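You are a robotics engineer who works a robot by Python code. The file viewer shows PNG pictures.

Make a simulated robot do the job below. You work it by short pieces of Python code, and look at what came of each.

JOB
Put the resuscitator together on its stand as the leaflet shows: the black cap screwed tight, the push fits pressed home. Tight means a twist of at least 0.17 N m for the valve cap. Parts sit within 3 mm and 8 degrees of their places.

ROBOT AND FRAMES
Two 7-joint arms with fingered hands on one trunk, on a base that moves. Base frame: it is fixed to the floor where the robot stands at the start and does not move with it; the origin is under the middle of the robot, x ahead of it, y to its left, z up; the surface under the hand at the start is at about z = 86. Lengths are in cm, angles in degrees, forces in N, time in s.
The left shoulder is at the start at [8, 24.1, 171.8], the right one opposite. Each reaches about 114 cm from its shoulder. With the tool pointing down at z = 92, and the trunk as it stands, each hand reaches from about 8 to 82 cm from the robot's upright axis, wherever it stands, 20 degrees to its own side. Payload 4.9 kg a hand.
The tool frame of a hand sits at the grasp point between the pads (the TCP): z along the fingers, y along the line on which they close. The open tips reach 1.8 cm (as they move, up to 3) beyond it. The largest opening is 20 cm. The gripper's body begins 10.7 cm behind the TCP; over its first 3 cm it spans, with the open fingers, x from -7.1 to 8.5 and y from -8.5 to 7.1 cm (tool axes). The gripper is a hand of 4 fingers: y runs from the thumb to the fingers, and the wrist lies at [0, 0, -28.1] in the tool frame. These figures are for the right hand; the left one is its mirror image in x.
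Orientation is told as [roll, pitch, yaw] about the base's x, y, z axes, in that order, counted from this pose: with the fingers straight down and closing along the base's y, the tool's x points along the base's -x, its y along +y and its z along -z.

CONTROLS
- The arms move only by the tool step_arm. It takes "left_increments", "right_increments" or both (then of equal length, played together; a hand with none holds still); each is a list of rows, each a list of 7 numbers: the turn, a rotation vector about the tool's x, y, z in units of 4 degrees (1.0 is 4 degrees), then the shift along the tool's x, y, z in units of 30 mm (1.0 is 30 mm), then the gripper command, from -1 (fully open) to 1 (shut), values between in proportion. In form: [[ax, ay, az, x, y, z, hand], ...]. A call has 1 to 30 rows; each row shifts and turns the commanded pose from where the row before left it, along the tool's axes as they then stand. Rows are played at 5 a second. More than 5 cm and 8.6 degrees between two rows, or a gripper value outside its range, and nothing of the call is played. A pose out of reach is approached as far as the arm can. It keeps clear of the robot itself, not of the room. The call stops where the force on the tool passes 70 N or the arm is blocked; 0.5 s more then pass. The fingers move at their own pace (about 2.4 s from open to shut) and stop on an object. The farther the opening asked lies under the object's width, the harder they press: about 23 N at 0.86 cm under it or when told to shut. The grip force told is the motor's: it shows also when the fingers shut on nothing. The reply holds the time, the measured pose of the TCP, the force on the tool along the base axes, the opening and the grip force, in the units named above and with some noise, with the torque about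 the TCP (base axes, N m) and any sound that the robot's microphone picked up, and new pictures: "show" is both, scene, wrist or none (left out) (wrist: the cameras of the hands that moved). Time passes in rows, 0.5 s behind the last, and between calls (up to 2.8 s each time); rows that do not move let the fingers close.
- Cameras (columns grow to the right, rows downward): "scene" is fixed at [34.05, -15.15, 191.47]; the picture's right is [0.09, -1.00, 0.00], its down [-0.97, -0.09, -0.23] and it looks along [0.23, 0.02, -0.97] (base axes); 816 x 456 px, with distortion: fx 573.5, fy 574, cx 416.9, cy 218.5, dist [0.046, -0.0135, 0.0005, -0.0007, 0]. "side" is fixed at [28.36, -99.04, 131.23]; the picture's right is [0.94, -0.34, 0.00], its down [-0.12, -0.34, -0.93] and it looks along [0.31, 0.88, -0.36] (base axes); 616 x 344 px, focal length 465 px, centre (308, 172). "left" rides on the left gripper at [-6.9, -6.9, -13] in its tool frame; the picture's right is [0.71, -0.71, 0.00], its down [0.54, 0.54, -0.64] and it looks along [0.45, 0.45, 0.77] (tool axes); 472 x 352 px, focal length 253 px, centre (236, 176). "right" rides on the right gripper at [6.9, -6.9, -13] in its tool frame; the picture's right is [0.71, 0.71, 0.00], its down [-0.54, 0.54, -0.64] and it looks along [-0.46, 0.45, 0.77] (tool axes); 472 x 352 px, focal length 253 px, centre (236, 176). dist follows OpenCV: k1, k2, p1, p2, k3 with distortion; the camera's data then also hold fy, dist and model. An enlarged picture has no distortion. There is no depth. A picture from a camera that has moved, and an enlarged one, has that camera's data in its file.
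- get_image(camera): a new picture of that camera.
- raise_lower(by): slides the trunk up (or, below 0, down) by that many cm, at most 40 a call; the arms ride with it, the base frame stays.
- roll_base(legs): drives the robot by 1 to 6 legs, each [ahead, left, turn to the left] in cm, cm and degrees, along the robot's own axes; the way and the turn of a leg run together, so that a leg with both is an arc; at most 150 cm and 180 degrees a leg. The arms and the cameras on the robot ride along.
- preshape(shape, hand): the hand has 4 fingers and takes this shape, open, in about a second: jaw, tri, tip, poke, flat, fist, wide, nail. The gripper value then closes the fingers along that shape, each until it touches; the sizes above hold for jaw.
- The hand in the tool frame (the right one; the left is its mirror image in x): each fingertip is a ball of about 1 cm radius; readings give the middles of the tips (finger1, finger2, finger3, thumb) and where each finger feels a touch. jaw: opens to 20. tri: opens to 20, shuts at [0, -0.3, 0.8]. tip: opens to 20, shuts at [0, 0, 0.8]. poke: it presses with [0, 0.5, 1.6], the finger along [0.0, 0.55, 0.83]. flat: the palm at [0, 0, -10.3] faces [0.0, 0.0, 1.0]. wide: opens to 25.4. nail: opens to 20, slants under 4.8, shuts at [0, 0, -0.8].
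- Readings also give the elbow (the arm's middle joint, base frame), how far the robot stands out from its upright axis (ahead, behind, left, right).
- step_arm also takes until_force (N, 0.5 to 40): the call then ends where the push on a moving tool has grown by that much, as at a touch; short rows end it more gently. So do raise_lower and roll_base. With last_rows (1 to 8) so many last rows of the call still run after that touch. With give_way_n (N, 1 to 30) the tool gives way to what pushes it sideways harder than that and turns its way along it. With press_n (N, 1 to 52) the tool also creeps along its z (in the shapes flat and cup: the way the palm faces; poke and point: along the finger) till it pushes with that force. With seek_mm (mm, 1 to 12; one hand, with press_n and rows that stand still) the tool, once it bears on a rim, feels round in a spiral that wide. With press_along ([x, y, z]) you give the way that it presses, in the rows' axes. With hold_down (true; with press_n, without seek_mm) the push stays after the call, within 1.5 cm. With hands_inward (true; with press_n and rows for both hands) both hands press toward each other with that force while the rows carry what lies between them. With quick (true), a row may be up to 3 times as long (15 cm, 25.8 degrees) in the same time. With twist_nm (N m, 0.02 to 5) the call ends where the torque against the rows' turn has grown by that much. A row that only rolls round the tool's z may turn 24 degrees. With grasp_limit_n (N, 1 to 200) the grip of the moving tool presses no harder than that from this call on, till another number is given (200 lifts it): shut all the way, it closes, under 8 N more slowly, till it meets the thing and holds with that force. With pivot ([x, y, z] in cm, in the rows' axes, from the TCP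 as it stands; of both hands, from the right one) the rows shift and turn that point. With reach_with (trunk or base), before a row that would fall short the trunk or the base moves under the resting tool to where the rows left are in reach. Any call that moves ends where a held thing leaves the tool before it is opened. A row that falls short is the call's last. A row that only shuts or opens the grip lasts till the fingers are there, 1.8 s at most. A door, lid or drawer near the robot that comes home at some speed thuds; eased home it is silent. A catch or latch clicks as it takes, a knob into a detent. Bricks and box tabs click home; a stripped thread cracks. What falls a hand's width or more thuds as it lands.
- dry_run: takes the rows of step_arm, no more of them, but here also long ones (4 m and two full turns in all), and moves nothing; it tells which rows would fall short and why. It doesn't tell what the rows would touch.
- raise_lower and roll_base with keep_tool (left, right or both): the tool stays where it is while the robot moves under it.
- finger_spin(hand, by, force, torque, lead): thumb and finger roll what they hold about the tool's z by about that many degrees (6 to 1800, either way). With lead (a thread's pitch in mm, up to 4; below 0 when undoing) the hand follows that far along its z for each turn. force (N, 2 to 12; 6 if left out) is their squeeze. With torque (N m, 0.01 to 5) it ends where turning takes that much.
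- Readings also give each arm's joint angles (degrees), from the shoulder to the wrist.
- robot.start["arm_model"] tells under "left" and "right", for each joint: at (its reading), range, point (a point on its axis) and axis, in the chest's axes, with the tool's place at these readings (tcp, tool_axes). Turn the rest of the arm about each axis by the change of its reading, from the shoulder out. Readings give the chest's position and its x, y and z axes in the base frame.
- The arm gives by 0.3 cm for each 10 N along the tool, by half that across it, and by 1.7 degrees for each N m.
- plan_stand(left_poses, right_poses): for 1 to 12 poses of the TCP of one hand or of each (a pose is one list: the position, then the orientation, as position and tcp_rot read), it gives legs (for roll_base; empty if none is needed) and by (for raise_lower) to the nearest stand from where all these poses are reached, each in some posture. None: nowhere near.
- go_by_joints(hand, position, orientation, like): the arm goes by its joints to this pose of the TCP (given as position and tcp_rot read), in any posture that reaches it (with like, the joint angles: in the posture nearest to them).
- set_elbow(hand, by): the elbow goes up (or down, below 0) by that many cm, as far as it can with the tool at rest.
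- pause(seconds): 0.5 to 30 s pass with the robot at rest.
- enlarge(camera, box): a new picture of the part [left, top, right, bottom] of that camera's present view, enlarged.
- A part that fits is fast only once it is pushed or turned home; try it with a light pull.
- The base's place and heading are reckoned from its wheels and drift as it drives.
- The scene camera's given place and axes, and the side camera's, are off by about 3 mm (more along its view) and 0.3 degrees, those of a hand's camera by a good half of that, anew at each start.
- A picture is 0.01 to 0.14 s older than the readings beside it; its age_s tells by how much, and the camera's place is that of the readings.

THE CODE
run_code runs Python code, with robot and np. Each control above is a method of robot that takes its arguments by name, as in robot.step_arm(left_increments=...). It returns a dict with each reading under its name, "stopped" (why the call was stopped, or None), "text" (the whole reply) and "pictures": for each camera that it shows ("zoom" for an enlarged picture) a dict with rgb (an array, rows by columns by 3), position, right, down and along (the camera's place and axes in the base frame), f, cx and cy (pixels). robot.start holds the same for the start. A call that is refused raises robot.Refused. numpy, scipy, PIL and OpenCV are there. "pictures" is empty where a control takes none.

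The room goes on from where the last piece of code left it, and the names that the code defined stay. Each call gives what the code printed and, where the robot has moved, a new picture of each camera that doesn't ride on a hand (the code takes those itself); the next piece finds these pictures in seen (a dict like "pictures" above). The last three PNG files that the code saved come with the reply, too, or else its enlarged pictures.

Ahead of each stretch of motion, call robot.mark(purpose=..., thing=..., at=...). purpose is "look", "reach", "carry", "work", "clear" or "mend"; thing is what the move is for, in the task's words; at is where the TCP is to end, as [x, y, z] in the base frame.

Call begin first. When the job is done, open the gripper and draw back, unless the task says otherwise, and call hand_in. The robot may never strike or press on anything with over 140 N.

Request:
begin()

```text
The code runs in /workdir/runs/start0.
time: 0.0
left_position: [58.71, 3.53, 109.76]
left_tcp_rot: [0.1, 0.1, 0.0]
left_force: [0.5, -0.3, 0.4]
left_wrist_torque: [0.03, 0.02, -0.03]
left_gripper_width: 20.0
left_grasp_force: 0.1
left_shape: jaw
left_fingertips: [[-10.98, 0.01, 0.79], [-0.01, 10.96, 0.83], [10.98, -0.04, 0.82], [0.0, -11.03, 0.86]]
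left_joint angles: [-22.9, 12.4, 0.9, 95.7, -0.3, -108.0, 111.9]
left_elbow: [20.42, 18.74, 129.26]
right_position: [58.62, -43.99, 114.57]
right_tcp_rot: [0.1, 0.1, 0.0]
right_force: [0.1, -0.2, -1.0]
right_wrist_torque: [0.01, 0.02, 0.03]
right_gripper_width: 19.99
right_grasp_force: 0.1
right_shape: jaw
right_fingertips: [[10.93, 0.05, 0.79], [-0.09, 10.92, 0.78], [-10.85, 0.06, 0.86], [0.0, -10.96, 0.77]]
right_joint angles: [21.5, 13.7, -0.2, 101.1, 0.1, -114.7, -111.4]
right_elbow: [21.8, -29.46, 129.44]
trunk travel left (down, up): [-73.6, 10.4]
robot x, y, heading: [0.17, 0.1, 0.1]
stands out: [70.7, 30.0, 34.1, 56.0]
chest position: [0.65, -0.19, 171.73]
chest axes: [[1.0, 0.0, -0.0035], [0.0, 1.0, 0.0012], [0.0035, -0.0012, 1.0]]
at 0 s; pictures: scene, side
```

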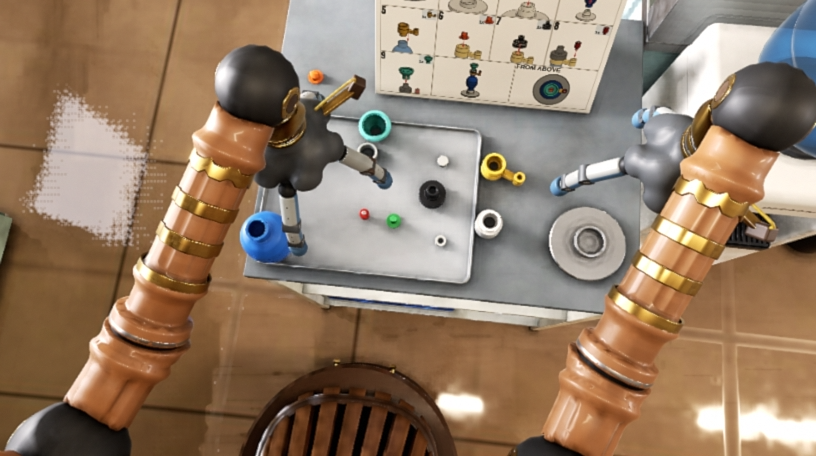

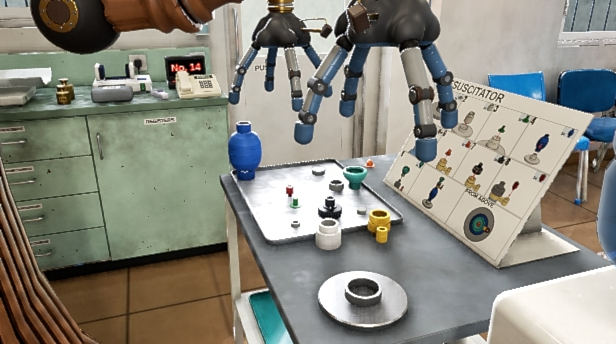

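```python
from PIL import Image
import cv2
def save(p,name):
    Image.fromarray(p['rgb'] if isinstance(p,dict) else p).save(name)
print(robot.start.keys())
r=robot.enlarge(camera='scene',box=[365,0,635,125]); print(r['text']); 
print({k:(v if k!='rgb' else v.shape) for k,v in r['pictures']['zoom'].items()})
save(r['pictures']['zoom'],'a.png')
r=robot.enlarge(camera='side',box=[380,70,600,275]); save(r['pictures']['zoom'],'b.png')
r=robot.get_image(camera='right'); print(r['pictures'].keys()); save(r['pictures']['right'],'c.png')
```

```text
dict_keys(['stopped', 'text', 'time', 'left_position', 'left_tcp_rot', 'left_force', 'left_wrist_torque', 'left_gripper_width', 'left_grasp_force', 'left_shape', 'left_fingertips', 'left_joint angles', 'left_elbow', 'right_position', 'right_tcp_rot', 'right_force', 'right_wrist_torque', 'right_gripper_width', 'right_grasp_force', 'right_shape', 'right_fingertips', 'right_joint angles', 'right_elbow', 'trunk travel left (down, up)', 'robot x, y, heading', 'stands out', 'chest position', 'chest axes', 'pictures', 'arm_model'])
3.04 times; it has an f, cx and cy of its own
{'position': array([ 34.05, -15.15, 191.47]), 'right': array([ 0.0939, -0.9956,  0.    ]), 'down': array([-0.9698, -0.0914, -0.2262]), 'along': array([ 0.2252,  0.0212, -0.9741]), 'f': 1742.5, 'cx': 157.4, 'cy': 696.9, 'age_s': 0.034, 'rgb': (453, 816, 3)}
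dict_keys(['right'])
at 0 s; pictures: a.png, b.png, c.png
```

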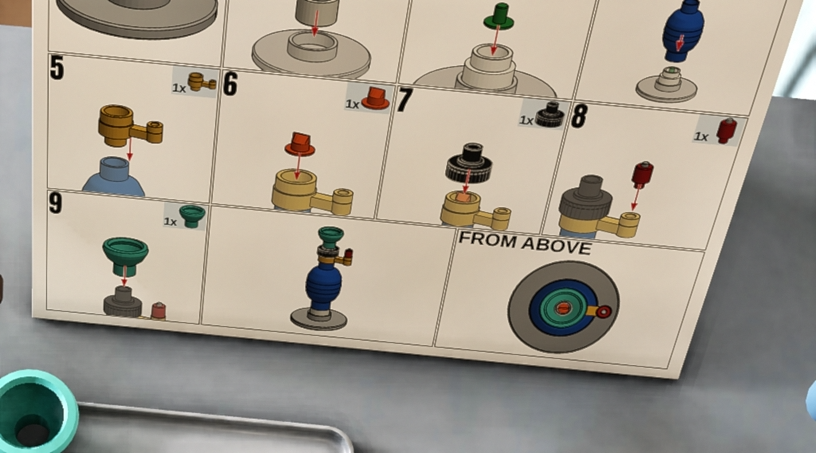

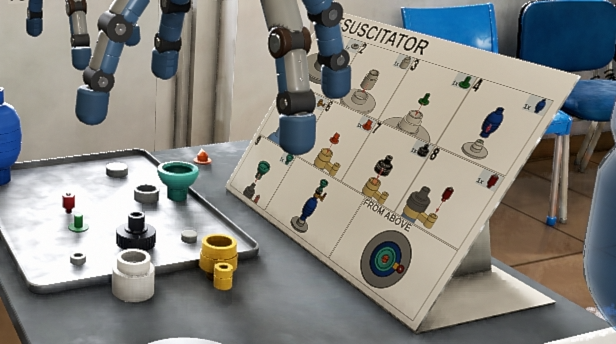

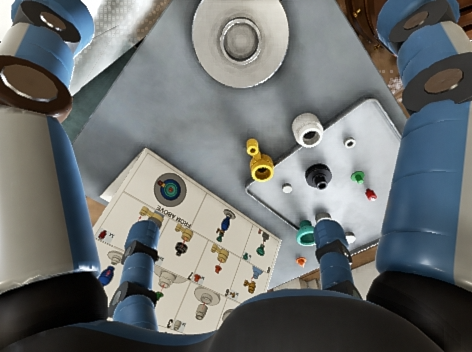

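```python
def zoom(cam,box,name=None):
    r=robot.enlarge(camera=cam,box=box); p=r['pictures']['zoom']
    if name: save(p,name)
    return p
zoom('scene',[375,0,505,75],'a.png')
zoom('scene',[490,0,625,75],'b.png')
zoom('scene',[375,50,505,115],'c.png')
```

```text
at 0 s; pictures: a.png, b.png, c.png
```

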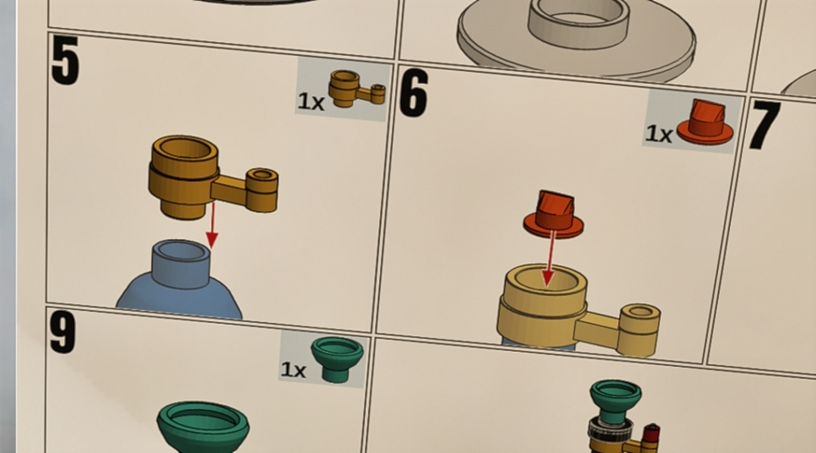

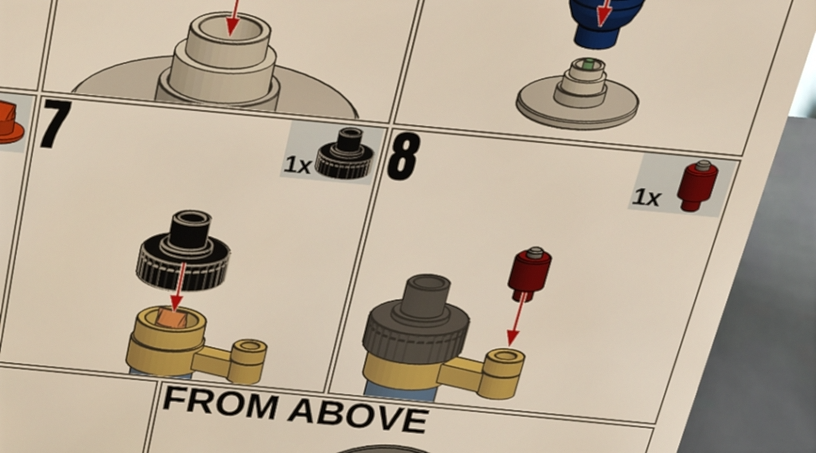

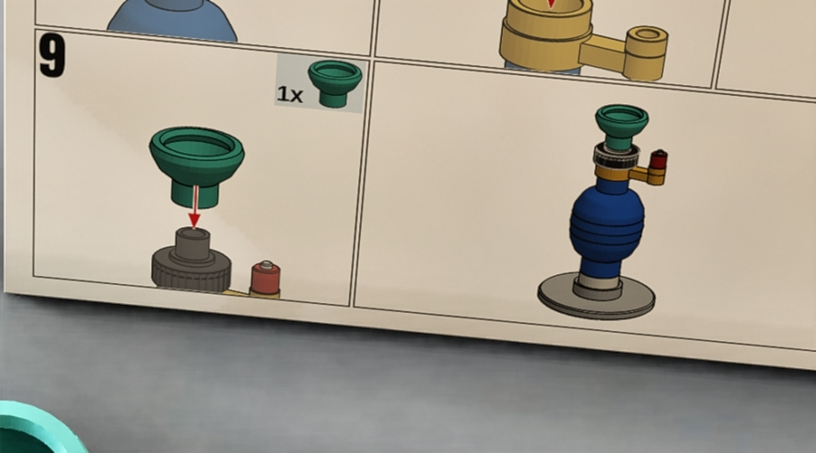

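```python
zoom('side',[460,80,595,160],'a.png')
zoom('scene',[490,50,610,120],'b.png')
r=robot.get_image(camera='left'); save(r['pictures']['left'],'c.png')
```

```text
at 0 s; pictures: a.png, b.png, c.png
```

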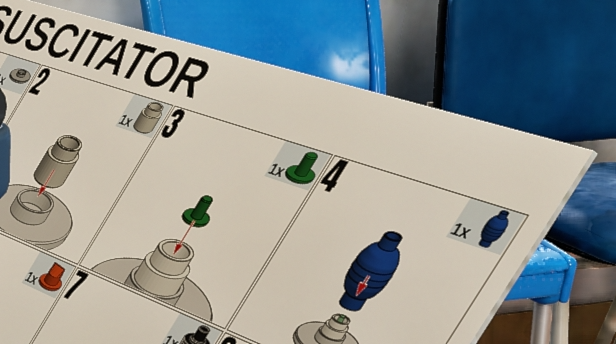

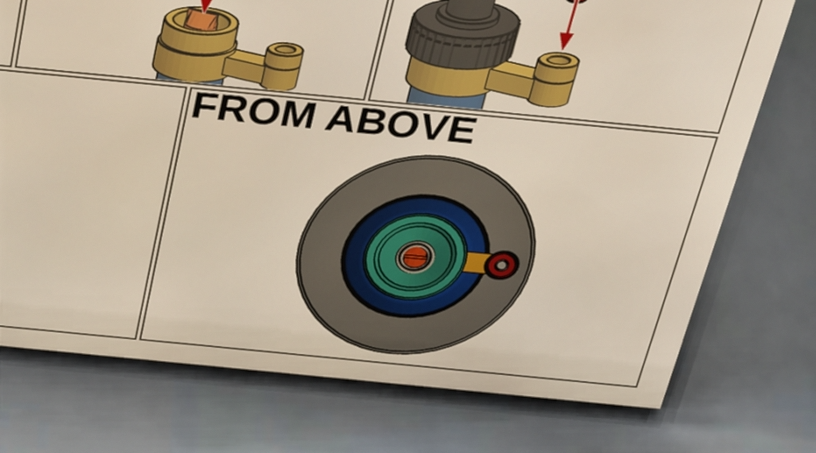

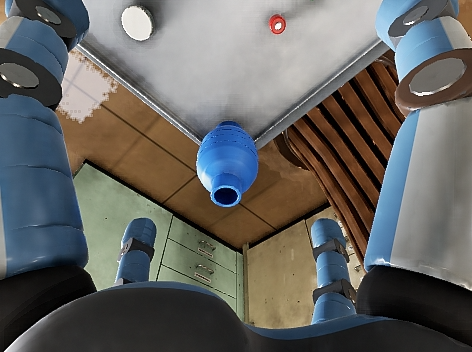

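```python
Z={}
Z['s1']=zoom('scene',[340,95,540,255],'a.png')
Z['d1']=zoom('side',[270,150,410,260],'b.png')
Z['d2']=zoom('side',[200,110,330,210],'c.png')
```

```text
at 0 s; pictures: a.png, b.png, c.png
```

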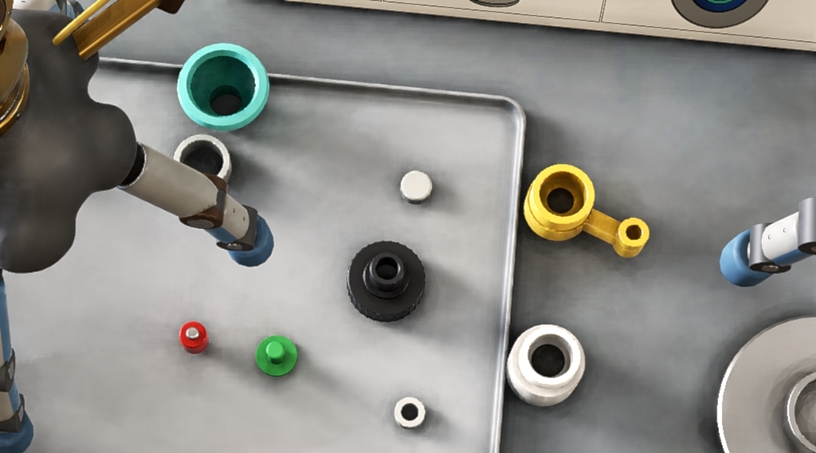

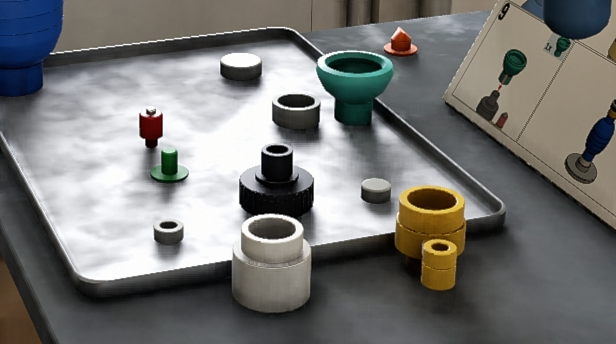

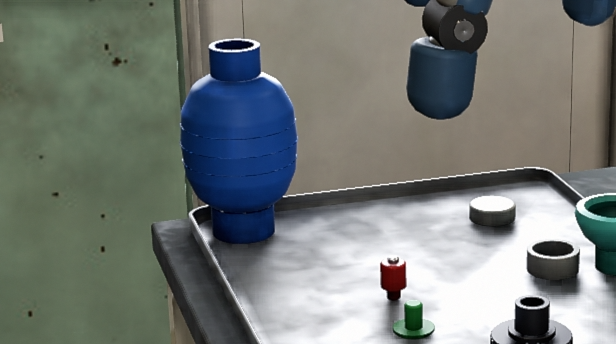

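```python
def ray(p,u,v):
    d=p['along']+p['right']*(u-p['cx'])/p['f']+p['down']*(v-p['cy'])/p['f']
    return np.array(p['position'],float), d/np.linalg.norm(d)
def proj(p,X):
    d=np.array(X,float)-p['position']
    z=d@p['along']
    return np.stack([p['cx']+p['f']*(d@p['right'])/z, p['cy']+p['f']*(d@p['down'])/z],-1)
def onz(p,u,v,z):
    o,d=ray(p,u,v); return o+d*(z-o[2])/d[2]
def tri(*rays):
    A=np.zeros((3,3));b=np.zeros(3)
    for o,d in rays:
        M=np.eye(3)-np.outer(d,d);A+=M;b+=M@o
    X=np.linalg.solve(A,b)
    return X,[float(np.linalg.norm(np.cross(X-o,d))) for o,d in rays]
Z['s_stand']=zoom('scene',[520,198,656,290],'a.png')
Z['d_stand']=zoom('side',[312,265,415,330],'b.png')
Z['r_stand']=zoom('right',[185,0,300,95],'c.png')
for k in ['s_stand','d_stand','r_stand']: print(k,{a:(v if a!='rgb' else v.shape) for a,v in Z[k].items()})
print(robot.start['arm_model'])
```

```text
s_stand {'position': array([ 34.05, -15.15, 191.47]), 'right': array([ 0.0939, -0.9956,  0.    ]), 'down': array([-0.9698, -0.0914, -0.2262]), 'along': array([ 0.2252,  0.0212, -0.9741]), 'f': 2831.4, 'cx': -432.4, 'cy': 100.8, 'age_s': 0.034, 'rgb': (453, 816, 3)}
d_stand {'position': array([ 28.36, -99.04, 131.23]), 'right': array([ 0.9419, -0.336 ,  0.    ]), 'down': array([-0.1215, -0.3407, -0.9323]), 'along': array([ 0.3133,  0.8781, -0.3617]), 'f': 2462.7, 'cx': 14.3, 'cy': -492.2, 'age_s': 0.024, 'rgb': (344, 616, 3)}
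r_stand {'position': array([ 51.81, -50.77, 127.51]), 'right': array([-0.7083,  0.7059,  0.0019]), 'down': array([0.5422, 0.5423, 0.6418]), 'along': array([ 0.4521,  0.4556, -0.7669]), 'f': 936.4, 'cx': 211.9, 'cy': 652.1, 'age_s': 0.018, 'rgb': (352, 472, 3)}
{'left': {'at': [-22.91, 12.43, 0.94, 95.68, -0.26, -107.96, 111.91], 'range': [[-107.0, 107.0], [-66.0, 124.0], [-147.0, 147.0], [2.0, 147.0], [-164.0, 164.0], [-115.0, 115.0], [-172.0, 172.0]], 'point': [[7.35, 24.31, 11.04], [7.39, 24.3, 0.01], [10.1, 23.16, -13.08], [20.16, 18.99, -42.72], [32.99, 13.81, -42.5], [57.71, 3.85, -33.68], [57.75, 3.85, -40.68]], 'axis': [[-0.0035, 0.0012, 1.0], [-0.3893, -0.9211, -0.0003], [-0.2017, 0.0849, 0.9758], [-0.3745, -0.9272, 0.0033], [-0.8807, 0.3546, -0.3142], [-0.3732, -0.9278, -0.001], [-0.006, 0.0014, 1.0]], 'slides': [False, False, False, False, False, False, False], 'tcp': [57.88, 3.82, -61.75], 'tool_axes': [[-1.0, 0.0, -0.006], [0.0, 1.0, -0.0014], [0.006, -0.0014, -1.0]]}, 'right': {'at': [21.55, 13.69, -0.16, 101.13, 0.08, -114.69, -111.35], 'range': [[-107.0, 107.0], [-66.0, 124.0], [-147.0, 147.0], [2.0, 147.0], [-164.0, 164.0], [-115.0, 115.0], [-172.0, 172.0]], 'point': [[7.35, -23.88, 11.1], [7.39, -23.89, 0.07], [10.39, -25.07, -12.95], [21.13, -29.3, -42.34], [33.91, -34.3, -40.5], [57.59, -43.57, -28.62], [57.63, -43.58, -35.62]], 'axis': [[0.0035, -0.0012, -1.0], [-0.3673, -0.9301, -0.0002], [0.2236, -0.0881, -0.9707], [-0.3648, -0.9311, 0.0005], [0.8436, -0.3304, 0.4233], [-0.3643, -0.9313, -0.0009], [0.006, -0.0014, -1.0]], 'slides': [False, False, False, False, False, False, False], 'tcp': [57.76, -43.61, -56.69], 'tool_axes': [[-1.0, 0.0001, -0.006], [0.0001, 1.0, -0.0014], [0.006, -0.0014, -1.0]]}}
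at 0 s; pictures: a.png, b.png, c.png
```

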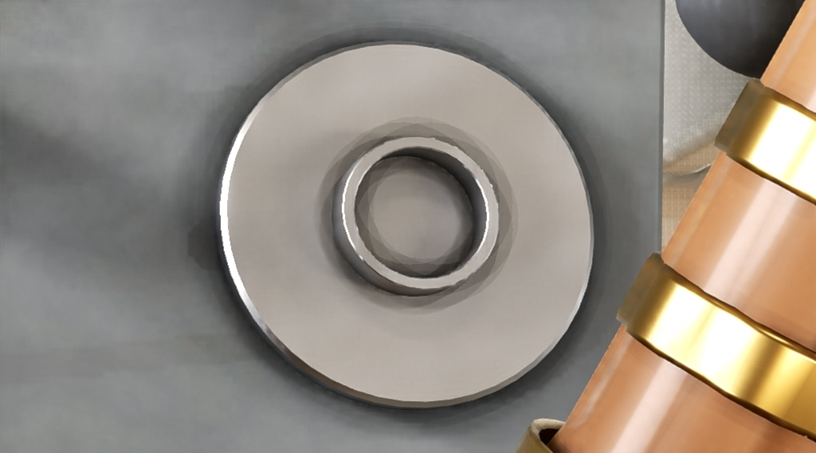

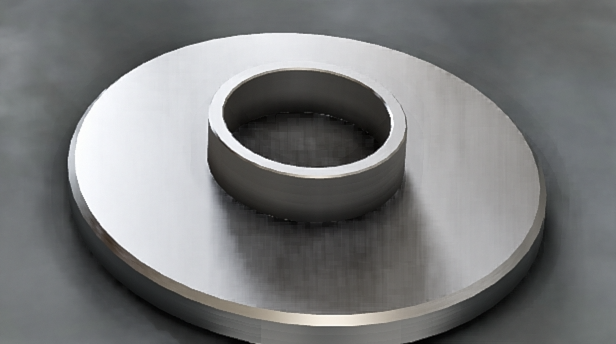

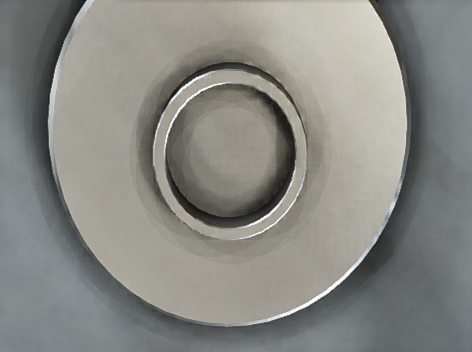

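```python
Z['s_wy']=zoom('scene',[420,150,560,240],'a.png')
Z['d_wy']=zoom('side',[303,195,405,253],'b.png')
Z['r_wy']=zoom('right',[235,108,340,195],'c.png')
```

```text
at 0 s; pictures: a.png, b.png, c.png
```

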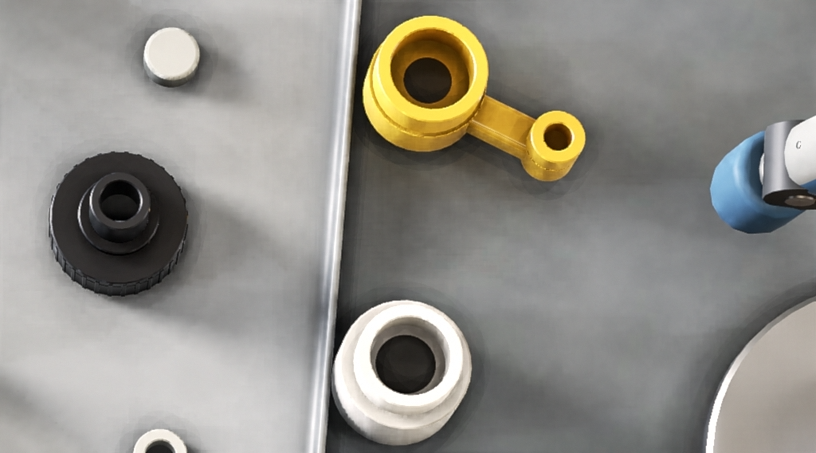

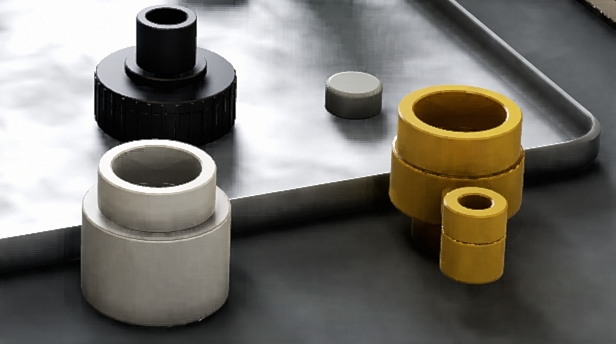

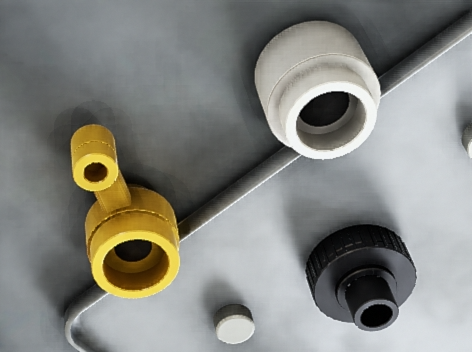

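```python
Z['s_rg']=zoom('scene',[330,172,466,248],'a.png')
Z['d_rg']=zoom('side',[265,167,367,224],'b.png')
Z['r_rg']=zoom('right',[305,150,385,210],'c.png')
```

```text
at 0 s; pictures: a.png, b.png, c.png
```

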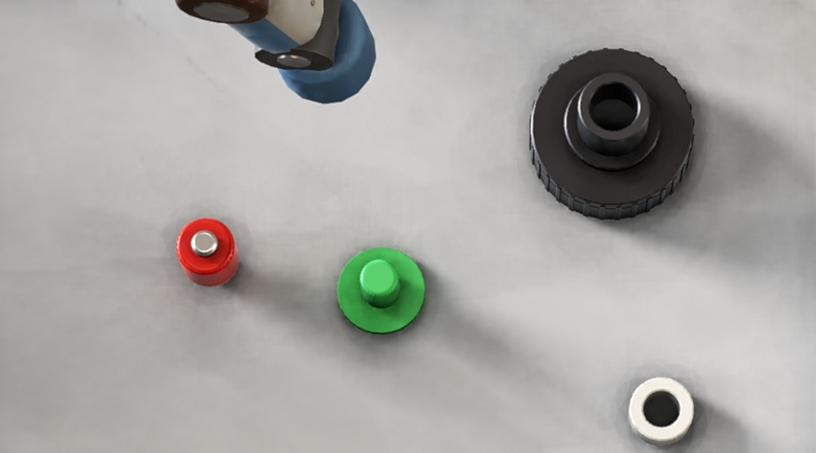

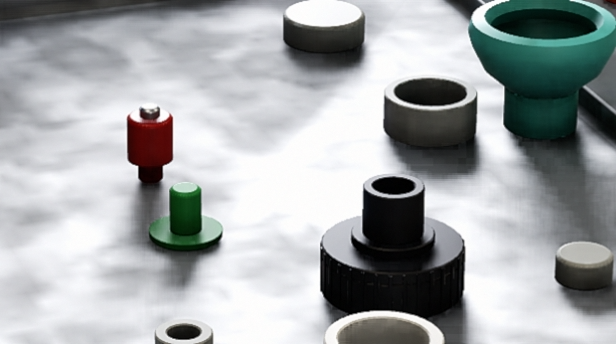

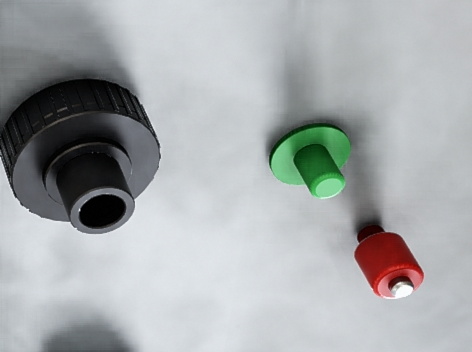

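```python
Z['s_om']=zoom('scene',[285,65,421,145],'a.png')
Z['d_om']=zoom('side',[305,145,407,202],'b.png')
Z['r_om']=zoom('right',[275,210,355,270],'c.png')
```

```text
at 0 s; pictures: a.png, b.png, c.png
```

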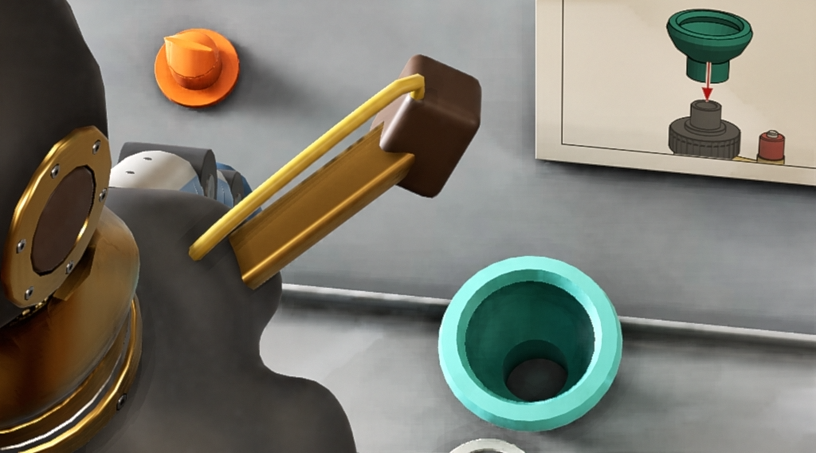

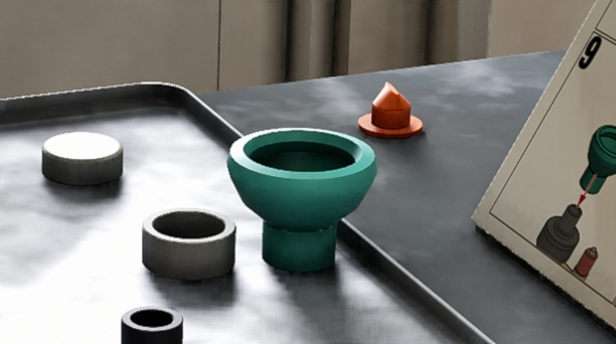

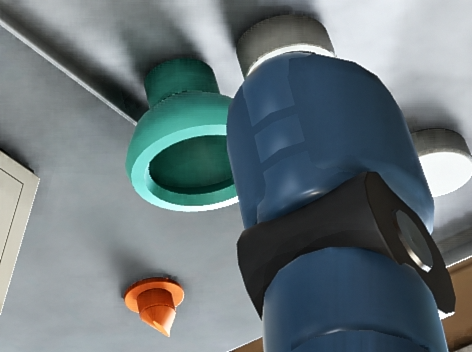

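```python
Z['s_b']=zoom('scene',[200,200,336,276],'a.png')
Z['d_b']=zoom('side',[190,115,310,185],'b.png')
Z['l_b']=zoom('left',[170,112,290,215],'c.png')
```

```text
at 0 s; pictures: a.png, b.png, c.png
```

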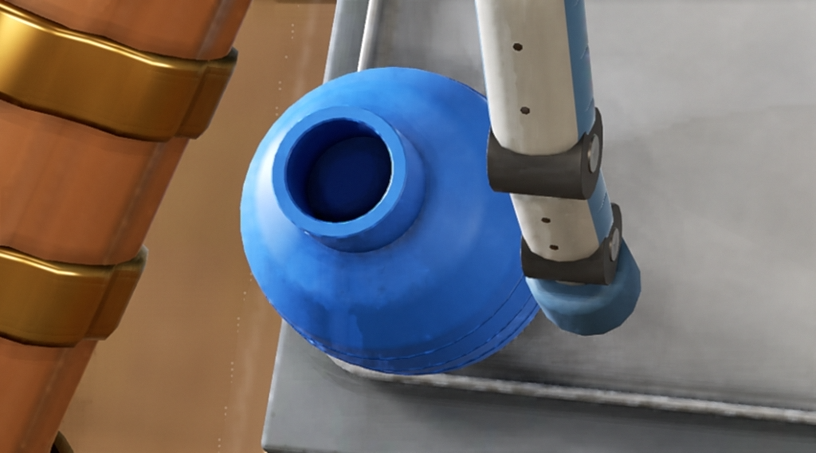

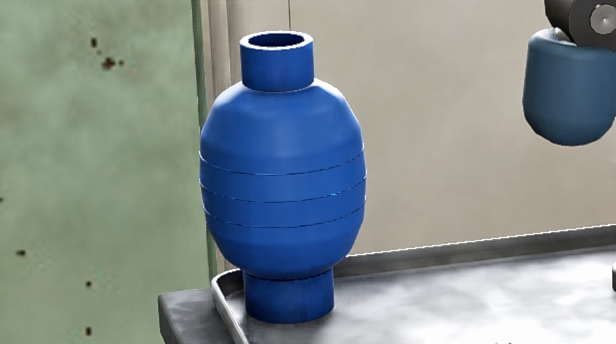

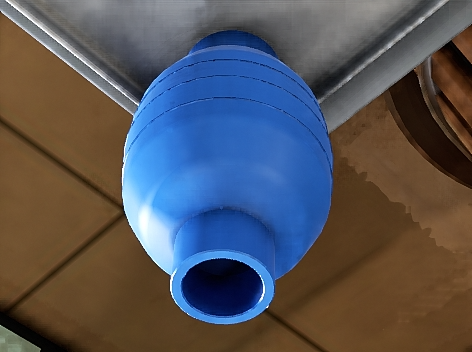

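```python
obs={
'stand':[('s_stand',420,212),('d_stand',307.5,120),('r_stand',229.5,155)],
'white':[('s_wy',409,353),('d_wy',157,166),('r_wy',331,120)],
'yellow':[('s_wy',434,68),('d_wy',460,111),('r_wy',135,264)],
'yside':[('s_wy',557.5,137),('d_wy',475,202),('r_wy',96,172)],
'cap':[('s_rg',613,106),('d_rg',394,185),('r_rg',102,211)],
'green':[('s_rg',379,276),('d_rg',185,187),('r_rg',327,186)],
'red':[('s_rg',204,242),('d_rg',150,109),('r_rg',402,290)],
'mask':[('s_om',530,342),('d_om',303,152)],
'bag':[('s_b',339,170),('d_b',276.5,39.5),('l_b',222,288)],
'orangebase':[('s_om',197,67),('d_om',391,124),('r_om',154,297)],
'grey':[('s_wy',172,54),('d_wy',353,84),('r_wy',236,330)],
}
for k,o in obs.items():
    X,res=tri(*[ray(Z[a],u,v) for a,u,v in o]); print(k,X.round(2),np.round(res,2))
from scipy.optimize import least_squares
from scipy.spatial.transform import Rotation as Rot
def adj(p,c):
    q=dict(p); R=Rot.from_rotvec(np.radians(c[3:])).as_matrix()
    q['position']=np.array(p['position'])+c[:3]
    for a in ['right','down','along']: q[a]=R@np.array(p[a])
    return q
cams='sdrl'; sig={'s':(.3,.3),'d':(.3,.3),'r':(.17,.17),'l':(.17,.17)}
names=list(obs)
X0=np.concatenate([tri(*[ray(Z[a],u,v) for a,u,v in obs[k]])[0] for k in names])
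def fun(x):
    C={c:x[6*i:6*i+6] for i,c in enumerate(cams)}; P=x[24:].reshape(-1,3); r=[]
    for k,X in zip(names,P):
        for a,u,v in obs[k]: r+=list((proj(adj(Z[a],C[a[0]]),X)-[u,v])/1.0)
    for c in cams: r+=list(C[c][:3]/sig[c][0])+list(C[c][3:]/sig[c][1])
    return np.array(r)
s=least_squares(fun,np.r_[np.zeros(24),X0]); 
CC={c:s.x[6*i:6*i+6] for i,c in enumerate(cams)}
for c in cams: print(c,CC[c].round(2))
P0=dict(zip(names,s.x[24:].reshape(-1,3)))
for k in names: print(k,P0[k].round(2))
print(np.abs(s.fun[:-24]).max())
```

```text
stand [ 56.89 -44.58  88.42] [0.29 0.07 0.31]
white [ 58.5  -26.03  90.41] [0.2  0.16 0.29]
yellow [ 69.23 -26.22  90.72] [0.21 0.2  0.34]
yside [ 67.28 -30.95  90.06] [0.26 0.2  0.39]
cap [ 63.24 -15.2   90.38] [0.2  0.2  0.31]
green [57.69 -8.47 88.23] [0.17 0.16 0.26]
red [58.02 -3.05 89.24] [0.18 0.22 0.32]
mask [74.49 -3.46 90.72] [0.13 0.13]
bag [ 51.03  12.56 100.67] [0.18 0.09 0.22]
orangebase [85.43  9.99 86.16] [0.1  0.29 0.35]
grey [ 70.06 -16.67  87.27] [0.21 0.24 0.38]
s [ 0.03  0.06  0.23  0.07 -0.12  0.21]
d [ 0.2   0.17  0.04  0.05 -0.17  0.15]
r [-0.07 -0.05 -0.07 -0.01  0.05 -0.13]
l [-0.   -0.03 -0.02 -0.02 -0.    0.01]
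stand [ 57.   -44.49  88.64]
white [ 58.62 -25.9   90.49]
yellow [ 69.38 -26.04  90.78]
yside [ 67.42 -30.8   90.14]
cap [ 63.37 -15.    90.41]
green [57.81 -8.27 88.25]
red [58.14 -2.83 89.26]
mask [74.64 -3.1  90.96]
bag [ 51.09  12.66 100.84]
orangebase [85.67 10.39 86.13]
grey [ 70.22 -16.46  87.29]
1.7482392562145606
at 0 s; pictures: none, as the robot has not moved
```

```python
def A(k): return adj(Z[k],CC[k[0]])
def sil(p,ax,u,v):
    o,d=ray(p,u,v); t=((np.array(ax[:2])-o[:2])@d[:2])/(d[:2]@d[:2]); X=o+t*d
    return round(float(np.linalg.norm(X[:2]-ax[:2])),2), round(float(X[2]),2)
def front(p,ax,r,u,v):
    o,d=ray(p,u,v); t=((np.array(ax[:2])-o[:2])@d[:2])/(d[:2]@d[:2]); X=o+t*d
    m=np.linalg.norm(X[:2]-ax[:2]); t-=np.sqrt(max(r*r-m*m,0))/np.linalg.norm(d[:2]); return round(float((o+t*d)[2]),2)
p=A('d_stand');ax=P0['stand']
print('stand ring out',sil(p,ax,208,120),sil(p,ax,407,120),'in',sil(p,ax,223,118),sil(p,ax,392,118),'disc',sil(p,ax,68,170),sil(p,ax,547,195),'ring base',front(p,ax,2.85,307,222))
p=A('d_wy');ax=P0['white']
print('white neck',sil(p,ax,98,168),sil(p,ax,216,168),'bore',sil(p,ax,111,165),sil(p,ax,203,165),'body',sil(p,ax,82,215),sil(p,ax,231,215),'shoulder',front(p,ax,1.9,157,232),'bottom',front(p,ax,2.4,155,326))
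ax=P0['yellow']
print('yel neck',sil(p,ax,399,112),sil(p,ax,522,112),'bore',sil(p,ax,412,110),sil(p,ax,509,110),'body',sil(p,ax,391,160),sil(p,ax,524,160),'shoulder',front(p,ax,2.05,450,176),'body bottom',front(p,ax,2.25,435,223),'spigot',sil(p,ax,412,235),front(p,ax,1.3,437,256))
ax=P0['yside']
print('yside',sil(p,ax,442,203),sil(p,ax,507,203),'bore',sil(p,ax,458,202),sil(p,ax,493,202),'bottom',front(p,ax,1.05,472,284))
p=A('d_rg');ax=P0['cap']
print('cap neck',sil(p,ax,363,185),sil(p,ax,425,185),'body',sil(p,ax,321,250),sil(p,ax,465,250),'top',front(p,ax,2.6,393,275),'neckbase',front(p,ax,1.1,393,249),'flange',sil(p,ax,351,238),front(p,ax,1.5,393,255))
p=A('d_wy'); print('cap bottom',front(p,ax,2.6,160,142))
p=A('d_rg');ax=P0['green']
print('green stem',sil(p,ax,170,200),sil(p,ax,201,200),'disc',sil(p,ax,149,231),sil(p,ax,222,231),'bottom',front(p,ax,1.4,185,250),'stem base',front(p,ax,.6,185,235))
ax=P0['red']
print('red body',sil(p,ax,127,120),sil(p,ax,173,120),'bottom body',front(p,ax,.9,150,167),'stem',sil(p,ax,138,175),sil(p,ax,163,175),'bottom',front(p,ax,.5,150,183),'top body',front(p,ax,.9,150,125))
p=A('d_om');ax=P0['mask']
print('mask',sil(p,ax,228,160),sil(p,ax,378,160),'neck',sil(p,ax,263,245),sil(p,ax,336,245),'neck top',front(p,ax,1.5,299,231),'bottom',front(p,ax,1.5,299,271),'rim',front(p,ax,3,302,180),sil(p,ax,246,150))
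ax=P0['orangebase']
print('orange',sil(p,ax,358,124),sil(p,ax,424,124),'stem',sil(p,ax,372,112),sil(p,ax,411,112),'top',sil(p,ax,390,83),'bottom',front(p,ax,1.6,391,138),sil(p,ax,372,103))
p=A('d_b');ax=P0['bag']
print('bag neck',sil(p,ax,240,42),sil(p,ax,313,42),'bore',sil(p,ax,249,39),sil(p,ax,305,39),'neck base',front(p,ax,1.7,278,92),'body',sil(p,ax,199,165),sil(p,ax,367,165),sil(p,ax,203,130),sil(p,ax,222,92),sil(p,ax,212,240),'foot',sil(p,ax,244,290),sil(p,ax,334,290),'foot top',front(p,ax,2.2,288,280),'bottom',front(p,ax,2.2,290,323))
```

```text
stand ring out (2.88, 88.45) (2.87, 89.03) in (2.45, 88.54) (2.44, 89.03) disc (6.97, 86.74) (7.0, 87.35) ring base 87.21
white neck (1.89, 90.39) (1.88, 90.5) bore (1.47, 90.51) (1.46, 90.59) body (2.38, 88.7) (2.4, 88.84) shoulder 89.15 bottom 86.06
yel neck (2.01, 90.59) (2.0, 90.93) bore (1.59, 90.69) (1.57, 90.96) body (2.19, 88.79) (2.18, 89.18) shoulder 89.39 body bottom 87.69 spigot (1.35, 86.01) 85.95
yside (1.02, 90.0) (1.0, 90.19) bore (0.52, 90.08) (0.56, 90.18) bottom 87.79
cap neck (1.08, 90.39) (1.11, 90.45) body (2.54, 87.84) (2.59, 87.98) top 88.16 neckbase 88.44 flange (1.48, 88.32) 88.4
cap bottom 86.65
green stem (0.58, 87.77) (0.58, 87.76) disc (1.37, 86.51) (1.36, 86.48) bottom 86.38 stem base 86.61
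red body (0.89, 88.79) (0.9, 88.76) bottom body 87.18 stem (0.49, 86.45) (0.48, 86.43) bottom 86.32 top body 88.94
mask (2.92, 90.55) (3.08, 90.81) neck (1.39, 86.87) (1.57, 87.01) neck top 88.17 bottom 86.42 rim 90.95 (2.21, 91.0)
orange (1.52, 86.06) (1.51, 86.22) stem (0.9, 86.68) (0.88, 86.78) top (0.15, 88.14) bottom 86.04 (0.92, 87.12)
bag neck (1.85, 100.78) (1.81, 100.65) bore (1.4, 100.92) (1.42, 100.82) neck base 98.57 body (4.28, 94.38) (4.33, 94.0) (3.97, 96.24) (2.9, 98.2) (3.85, 90.24) foot (2.35, 87.33) (2.36, 87.08) foot top 88.6 bottom 86.19
at 0 s; pictures: none, as the robot has not moved
```

```python
S=P0['stand']
def ps(l=None,r=None):
    kw={}
    if l: kw['left_poses']=l
    if r: kw['right_poses']=r
    try:
        x=robot.plan_stand(**kw); return x['text']
    except robot.Refused as e: return 'REF '+str(e)
D=lambda x,y,z,yaw=0:[float(x),float(y),float(z),0,0,yaw]
Rall=[D(58.6,-25.9,88.5),D(57,-44.5,90),D(57,-44.5,120),D(57.8,-8.3,88),D(69.4,-26,89),D(63.4,-15,88),D(58.1,-2.8,88.5),D(74.6,-3.1,90),D(51.1,12.7,96)]
print('R w/o orange',ps(r=Rall))
print('R all',ps(r=Rall+[D(85.7,10.4,88)]))
print('L orange',ps(l=[D(85.7,10.4,88),D(57,-44.5,110),D(51.1,12.7,96),D(57,-44.5,100)],r=Rall[:-1]))
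for i,q in enumerate(Rall): print(i,ps(r=[q]))
```

```text
R w/o orange legs: [[7.5, 15.0, 0.0]]
by: -20.0
R all legs: [[7.5, 7.5, 0.0], [0.0, 0.0, 15.0]]
by: -30.0
L orange legs: [[7.5, -30.0, 0.0], [0.0, 0.0, 15.0]]
by: -60.0
0 legs: []
by: -10.0
1 legs: []
by: -10.0
2 legs: []
by: 0.0
3 legs: []
by: -10.0
4 legs: []
by: -30.0
5 legs: []
by: -20.0
6 legs: [[0.0, 7.5, 0.0]]
by: -10.0
7 legs: [[7.5, 7.5, 0.0]]
by: -20.0
8 legs: [[7.5, 7.5, 0.0]]
by: 0.0
at 0 s; pictures: scene, side
```

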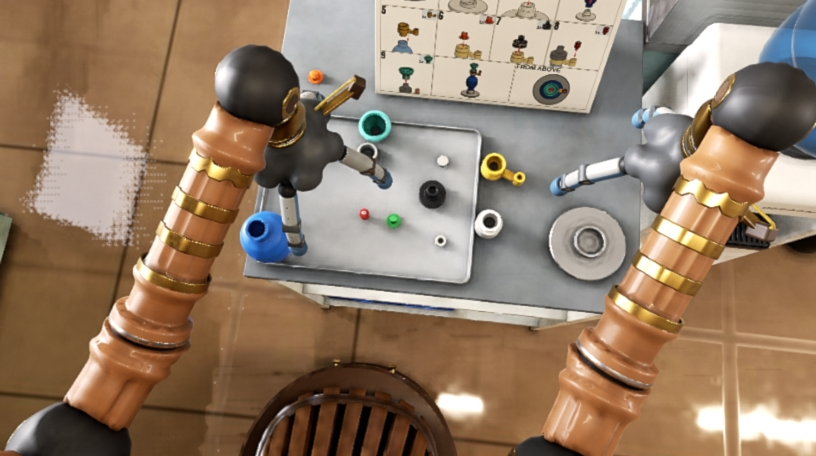

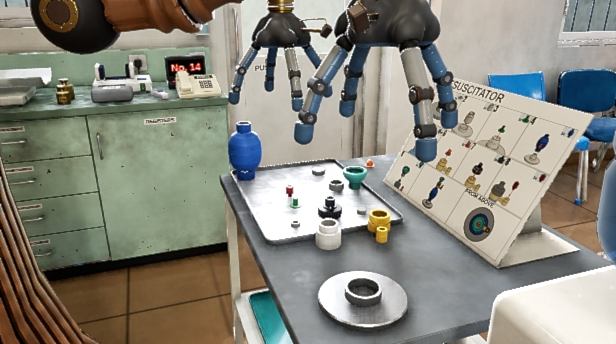

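```python
def sh(q,bx,by,dz,h=0):
    R=Rot.from_euler('z',-h,degrees=True).as_matrix()
    p=R@(np.array(q[:3])-[bx,by,dz]); return [*map(float,p),q[3],q[4],q[5]-h]
def ok(hand,q,st):
    t=ps(**{hand:[sh(q,*st)]}); return ('legs: []' in t and 'by: 0.0' in t)
Lp={'orange':D(85.7,10.4,88),'st110':D(57,-44.5,110),'st116':D(57,-44.5,116),'bag':D(51.1,12.7,97),'st100':D(57,-44.5,101),'mask':D(74.6,-3.1,90),'red':D(58.1,-2.8,88.5),'green':D(57.8,-8.3,88)}
Rp=dict(zip(['white','st90','st120','green','yel','cap','red','mask','bag'],Rall)); Rp['orange']=D(85.7,10.4,88)
for st in [(10,0,-20),(10,-5,-20),(10,-10,-20),(10,-10,-30),(10,-15,-20),(10,5,-20),(10,5,-25),(10,10,-20),(10,5,-20,15),(10,0,-20,15),(10,0,-20,-15)]:
    print(st,'L fails',[k for k,q in Lp.items() if not ok('l',q,st)],'R fails',[k for k,q in Rp.items() if not ok('r',q,st)])
p=adj(robot.start['pictures']['scene'],CC['s'])
print('table edge',onz(p,243,277,86),onz(p,640,316,86),onz(p,643,20,86))
for z in [20,30,40,60,80]: print('base front',z,onz(p,350,362,z),onz(p,350,392,z))
print('leaflet',onz(p,375,93,86),onz(p,589,112,86))
```

```text
(10, 0, -20) L fails ['orange', 'st110', 'st116', 'st100', 'mask'] R fails ['bag', 'orange']
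(10, -5, -20) L fails ['orange', 'st110', 'st116', 'st100'] R fails ['red', 'mask', 'bag', 'orange']
(10, -10, -20) L fails ['orange', 'st110', 'st116', 'st100'] R fails ['green', 'red', 'mask', 'bag', 'orange']
(10, -10, -30) L fails ['orange', 'st110', 'st100'] R fails ['green', 'red', 'mask', 'bag', 'orange']
(10, -15, -20) L fails ['orange', 'st110', 'st116', 'st100'] R fails ['green', 'cap', 'red', 'mask', 'bag', 'orange']
(10, 5, -20) L fails ['orange', 'st110', 'st116', 'st100', 'mask'] R fails ['bag', 'orange']
(10, 5, -25) L fails ['orange', 'st110', 'st116', 'st100', 'mask'] R fails ['bag', 'orange']
(10, 10, -20) L fails ['orange', 'st110', 'st116', 'st100', 'mask'] R fails ['bag', 'orange']
(10, 5, -20, 15) L fails ['orange', 'st110', 'st116', 'st100', 'mask', 'green'] R fails ['orange']
(10, 0, -20, 15) L fails ['orange', 'st110', 'st116', 'st100', 'mask'] R fails ['bag', 'orange']
(10, 0, -20, -15) L fails ['orange', 'st110', 'st116', 'st100'] R fails ['green', 'cap', 'red', 'mask', 'bag', 'orange']
table edge [44.55493346 18.34507292 86.        ] [ 44.55325501 -54.76383045  86.        ] [105.06089134 -54.83418004  86.        ]
base front 20 [29.63716359  4.15946684 20.        ] [21.34025842  3.12369329 20.        ]
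base front 30 [29.89597801  3.03816537 30.        ] [22.08229406  2.06271644 30.        ]
base front 40 [30.15479243  1.91686389 40.        ] [22.82432971  1.0017396  40.        ]
base front 60 [30.67242126 -0.32573907 60.        ] [24.30840099 -1.12021409 60.        ]
base front 80 [31.1900501  -2.56834203 80.        ] [25.79247227 -3.24216779 80.        ]
leaflet [83.5315908  -1.75286265 86.        ] [ 83.59604526 -44.36386774  86.        ]
at 0 s; pictures: scene, side
```

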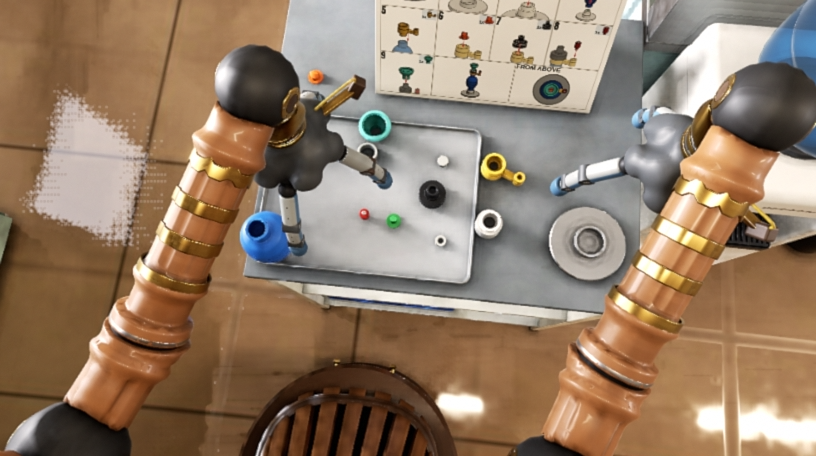

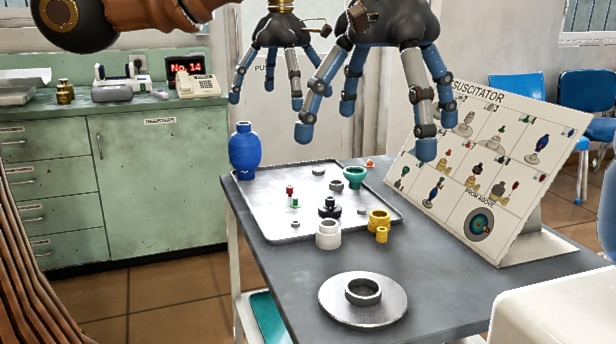

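```python
R0=np.diag([-1.,1,-1])
def Rof(rpy): return Rot.from_euler('xyz',rpy,degrees=True).as_matrix()@R0
ST=robot.start
def pose(hand,r=None):
    r=r or ST
    return np.array(r[hand+'_position'],float),Rof(r[hand+'_tcp_rot'])
def row(p0,Ra,p1,Rb,g):
    rv=Rot.from_matrix(Ra.T@Rb).as_rotvec(degrees=True)/4
    return [*map(float,rv),*map(float,Ra.T@(p1-p0)/3),float(g)]
def dry(hand,q):
    p,R=pose(hand)
    return robot.dry_run(**{hand+'_increments':[row(p,R,np.array(q[:3]),Rof(q[3:]),-1)]})['text']
print(ps(l=[sh(Lp['orange'],10,-10,-20)]))
print(dry('left',sh(Lp['orange'],10,-10,-20)))
print(dry('left',sh(Lp['st110'],10,-10,-20)))
print(dry('right',sh(Rp['bag'],10,5,-25)))
print(dry('right',sh(Rp['orange'],10,5,-25)))
print(dry('right',sh(Rp['orange'],10,5,-25,15)))
print(dry('right',sh(Rp['st120'],10,5,-25,15)))
```

```text
legs: [[7.5, 0.0, 0.0]]
by: -10.0
every row is in reach
left fingertips at the last pose, as now bent (base frame): [[86.5, 20.5, 107.2], [75.5, 31.5, 107.1], [64.5, 20.5, 107.1], [75.5, 9.5, 107.2]]
left hand would fall short: row 1 (row 1: the arm would meet the other arm; short by 8.7 cm and 0.0 degrees; the last pose is in reach with the trunk moved by -10.0 cm; with reach_with the robot looks for a place from which the rows are in reach)
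left fingertips at the last pose, as now bent (base frame): [[57.8, -34.3, 129.2], [46.8, -23.3, 129.2], [35.8, -34.3, 129.2], [46.8, -45.3, 129.2]]
right hand would fall short: row 1 (row 1: the arm would meet the other arm; short by 10.9 cm and 0.0 degrees; the last pose is in reach with the trunk moved by -25.0 cm; with reach_with the robot looks for a place from which the rows are in reach)
right fingertips at the last pose, as now bent (base frame): [[30.0, 7.9, 120.2], [40.9, 18.8, 120.2], [51.8, 7.9, 120.2], [40.9, -3.1, 120.2]]
every row is in reach
right fingertips at the last pose, as now bent (base frame): [[64.6, 5.6, 112.3], [75.5, 16.5, 112.3], [86.4, 5.6, 112.3], [75.5, -5.4, 112.3]]
every row is in reach
right fingertips at the last pose, as now bent (base frame): [[63.8, -11.3, 112.3], [77.2, -3.6, 112.3], [84.9, -17.0, 112.3], [71.5, -24.8, 112.3]]
right hand would fall short: row 1 (row 1: joint 1, 2 at its end (1 is at the shoulder); short by 3.3 cm and 1.0 degrees; another posture of the arm reaches the last pose; with reach_with the robot looks for a place from which the rows are in reach)
right fingertips at the last pose, as now bent (base frame): [[21.8, -56.9, 144.3], [35.2, -49.2, 144.3], [42.9, -62.5, 144.3], [29.5, -70.3, 144.3]]
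at 0 s; pictures: scene, side
```

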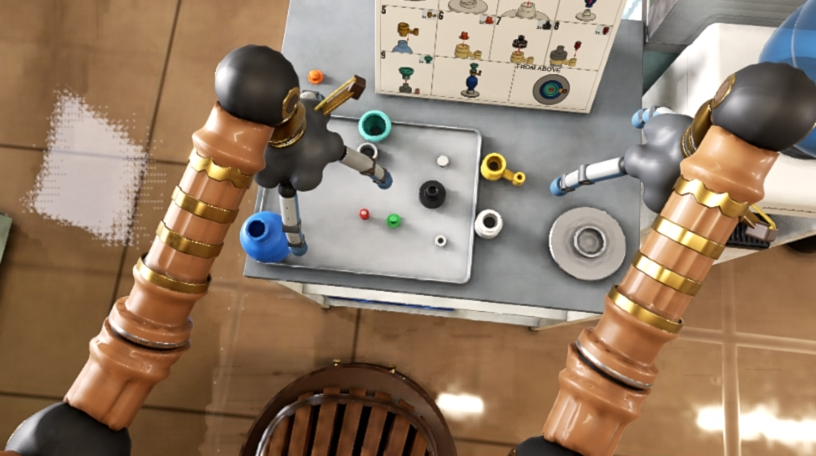

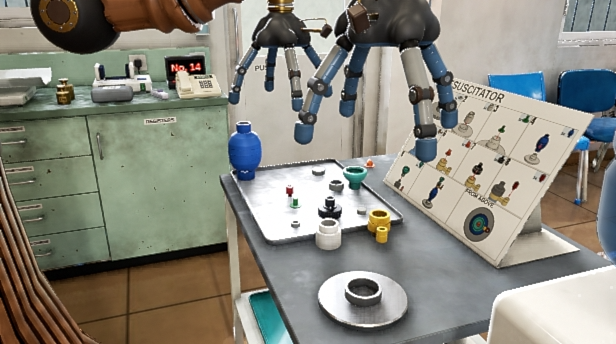

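```python
def drypath(qs,st,park=(38,45,125)):
    p,R=pose('right'); pl,Rl=pose('left')
    rows=[[0]*6+[0.3]]; L=[row(pl,Rl,np.array(park,float),Rl,-1)]
    for q in qs:
        q=sh(q,*st); p1,R1=np.array(q[:3]),Rof(q[3:]); rows.append(row(p,R,p1,R1,0.3)); p,R=p1,R1; L.append([0]*6+[-1])
    t=robot.dry_run(left_increments=L,right_increments=rows)['text']
    return t.split('\n')[0][:330]
for st in [(11,3,-20),(11,8,-15),(11,12,-12),(11,5,-15,10),(11,0,-20,15)]:
    print(st)
    print('  bag',drypath([D(58.6,-25.9,90),D(57,-44.5,92),D(57.8,-8.3,88),D(51.1,12.7,108),D(51.1,12.7,95),D(51.1,12.7,104),D(57,-44.5,104),D(57,-44.5,98)],st))
    print('  org',drypath([D(57,-44.5,112),D(85.7,10.4,100),D(85.7,10.4,87.8),D(85.7,10.4,100),D(57,-44.5,114),D(74.6,-3.1,90),D(57,-44.5,119)],st))
    print('  cap',drypath([D(63.4,-15,88,50),D(57,-44.5,114,50),D(57,-44.5,109,50),D(57,-44.5,109,-50),D(57,-44.5,109,-150),D(57,-44.5,109,-250)],st))
```

```text
(11, 3, -20)
  bag right hand would fall short: row 5, 6, 7, 8 (row 5: the arm would meet the other arm; short by 19.8 cm and 0.0 degrees; another posture of the arm reaches the last pose; with reach_with the robot looks for a place from which the rows are in reach)
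  org every row is in reach
  cap right hand would fall short: row 7 (row 7: joint 6, 7 at its end (1 is at the shoulder); short by 0.1 cm and 7.0 degrees; another posture of the arm reaches the last pose; with reach_with the robot looks for a place from which the rows are in reach)
(11, 8, -15)
  bag right hand would fall short: row 5, 6, 7, 8 (row 5: the arm would meet the other arm; short by 13.3 cm and 0.0 degrees; another posture of the arm reaches the last pose; with reach_with the robot looks for a place from which the rows are in reach)
  org every row is in reach
  cap every row is in reach
(11, 12, -12)
  bag right hand would fall short: row 5, 6, 7, 8 (row 5: the arm would meet the other arm; short by 8.1 cm and 0.0 degrees; another posture of the arm reaches the last pose; with reach_with the robot looks for a place from which the rows are in reach)
  org every row is in reach
  cap every row is in reach
(11, 5, -15, 10)
  bag right hand would fall short: row 5, 6, 7, 8, 9 (row 5: the arm would meet the other arm; short by 9.2 cm and 0.0 degrees; another posture of the arm reaches the last pose; with reach_with the robot looks for a place from which the rows are in reach)
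  org every row is in reach
  cap every row is in reach
(11, 0, -20, 15)
  bag right hand would fall short: row 5, 6, 7, 8, 9 (row 5: the arm would meet the other arm; short by 12.1 cm and 0.0 degrees; another posture of the arm reaches the last pose; with reach_with the robot looks for a place from which the rows are in reach)
  org every row is in reach
  cap right hand would fall short: row 7 (row 7: joint 6, 7 at its end (1 is at the shoulder); short by 0.1 cm and 7.0 degrees; another posture of the arm reaches the last pose; with reach_with the robot looks for a place from which the rows are in reach)
at 0 s; pictures: scene, side
```

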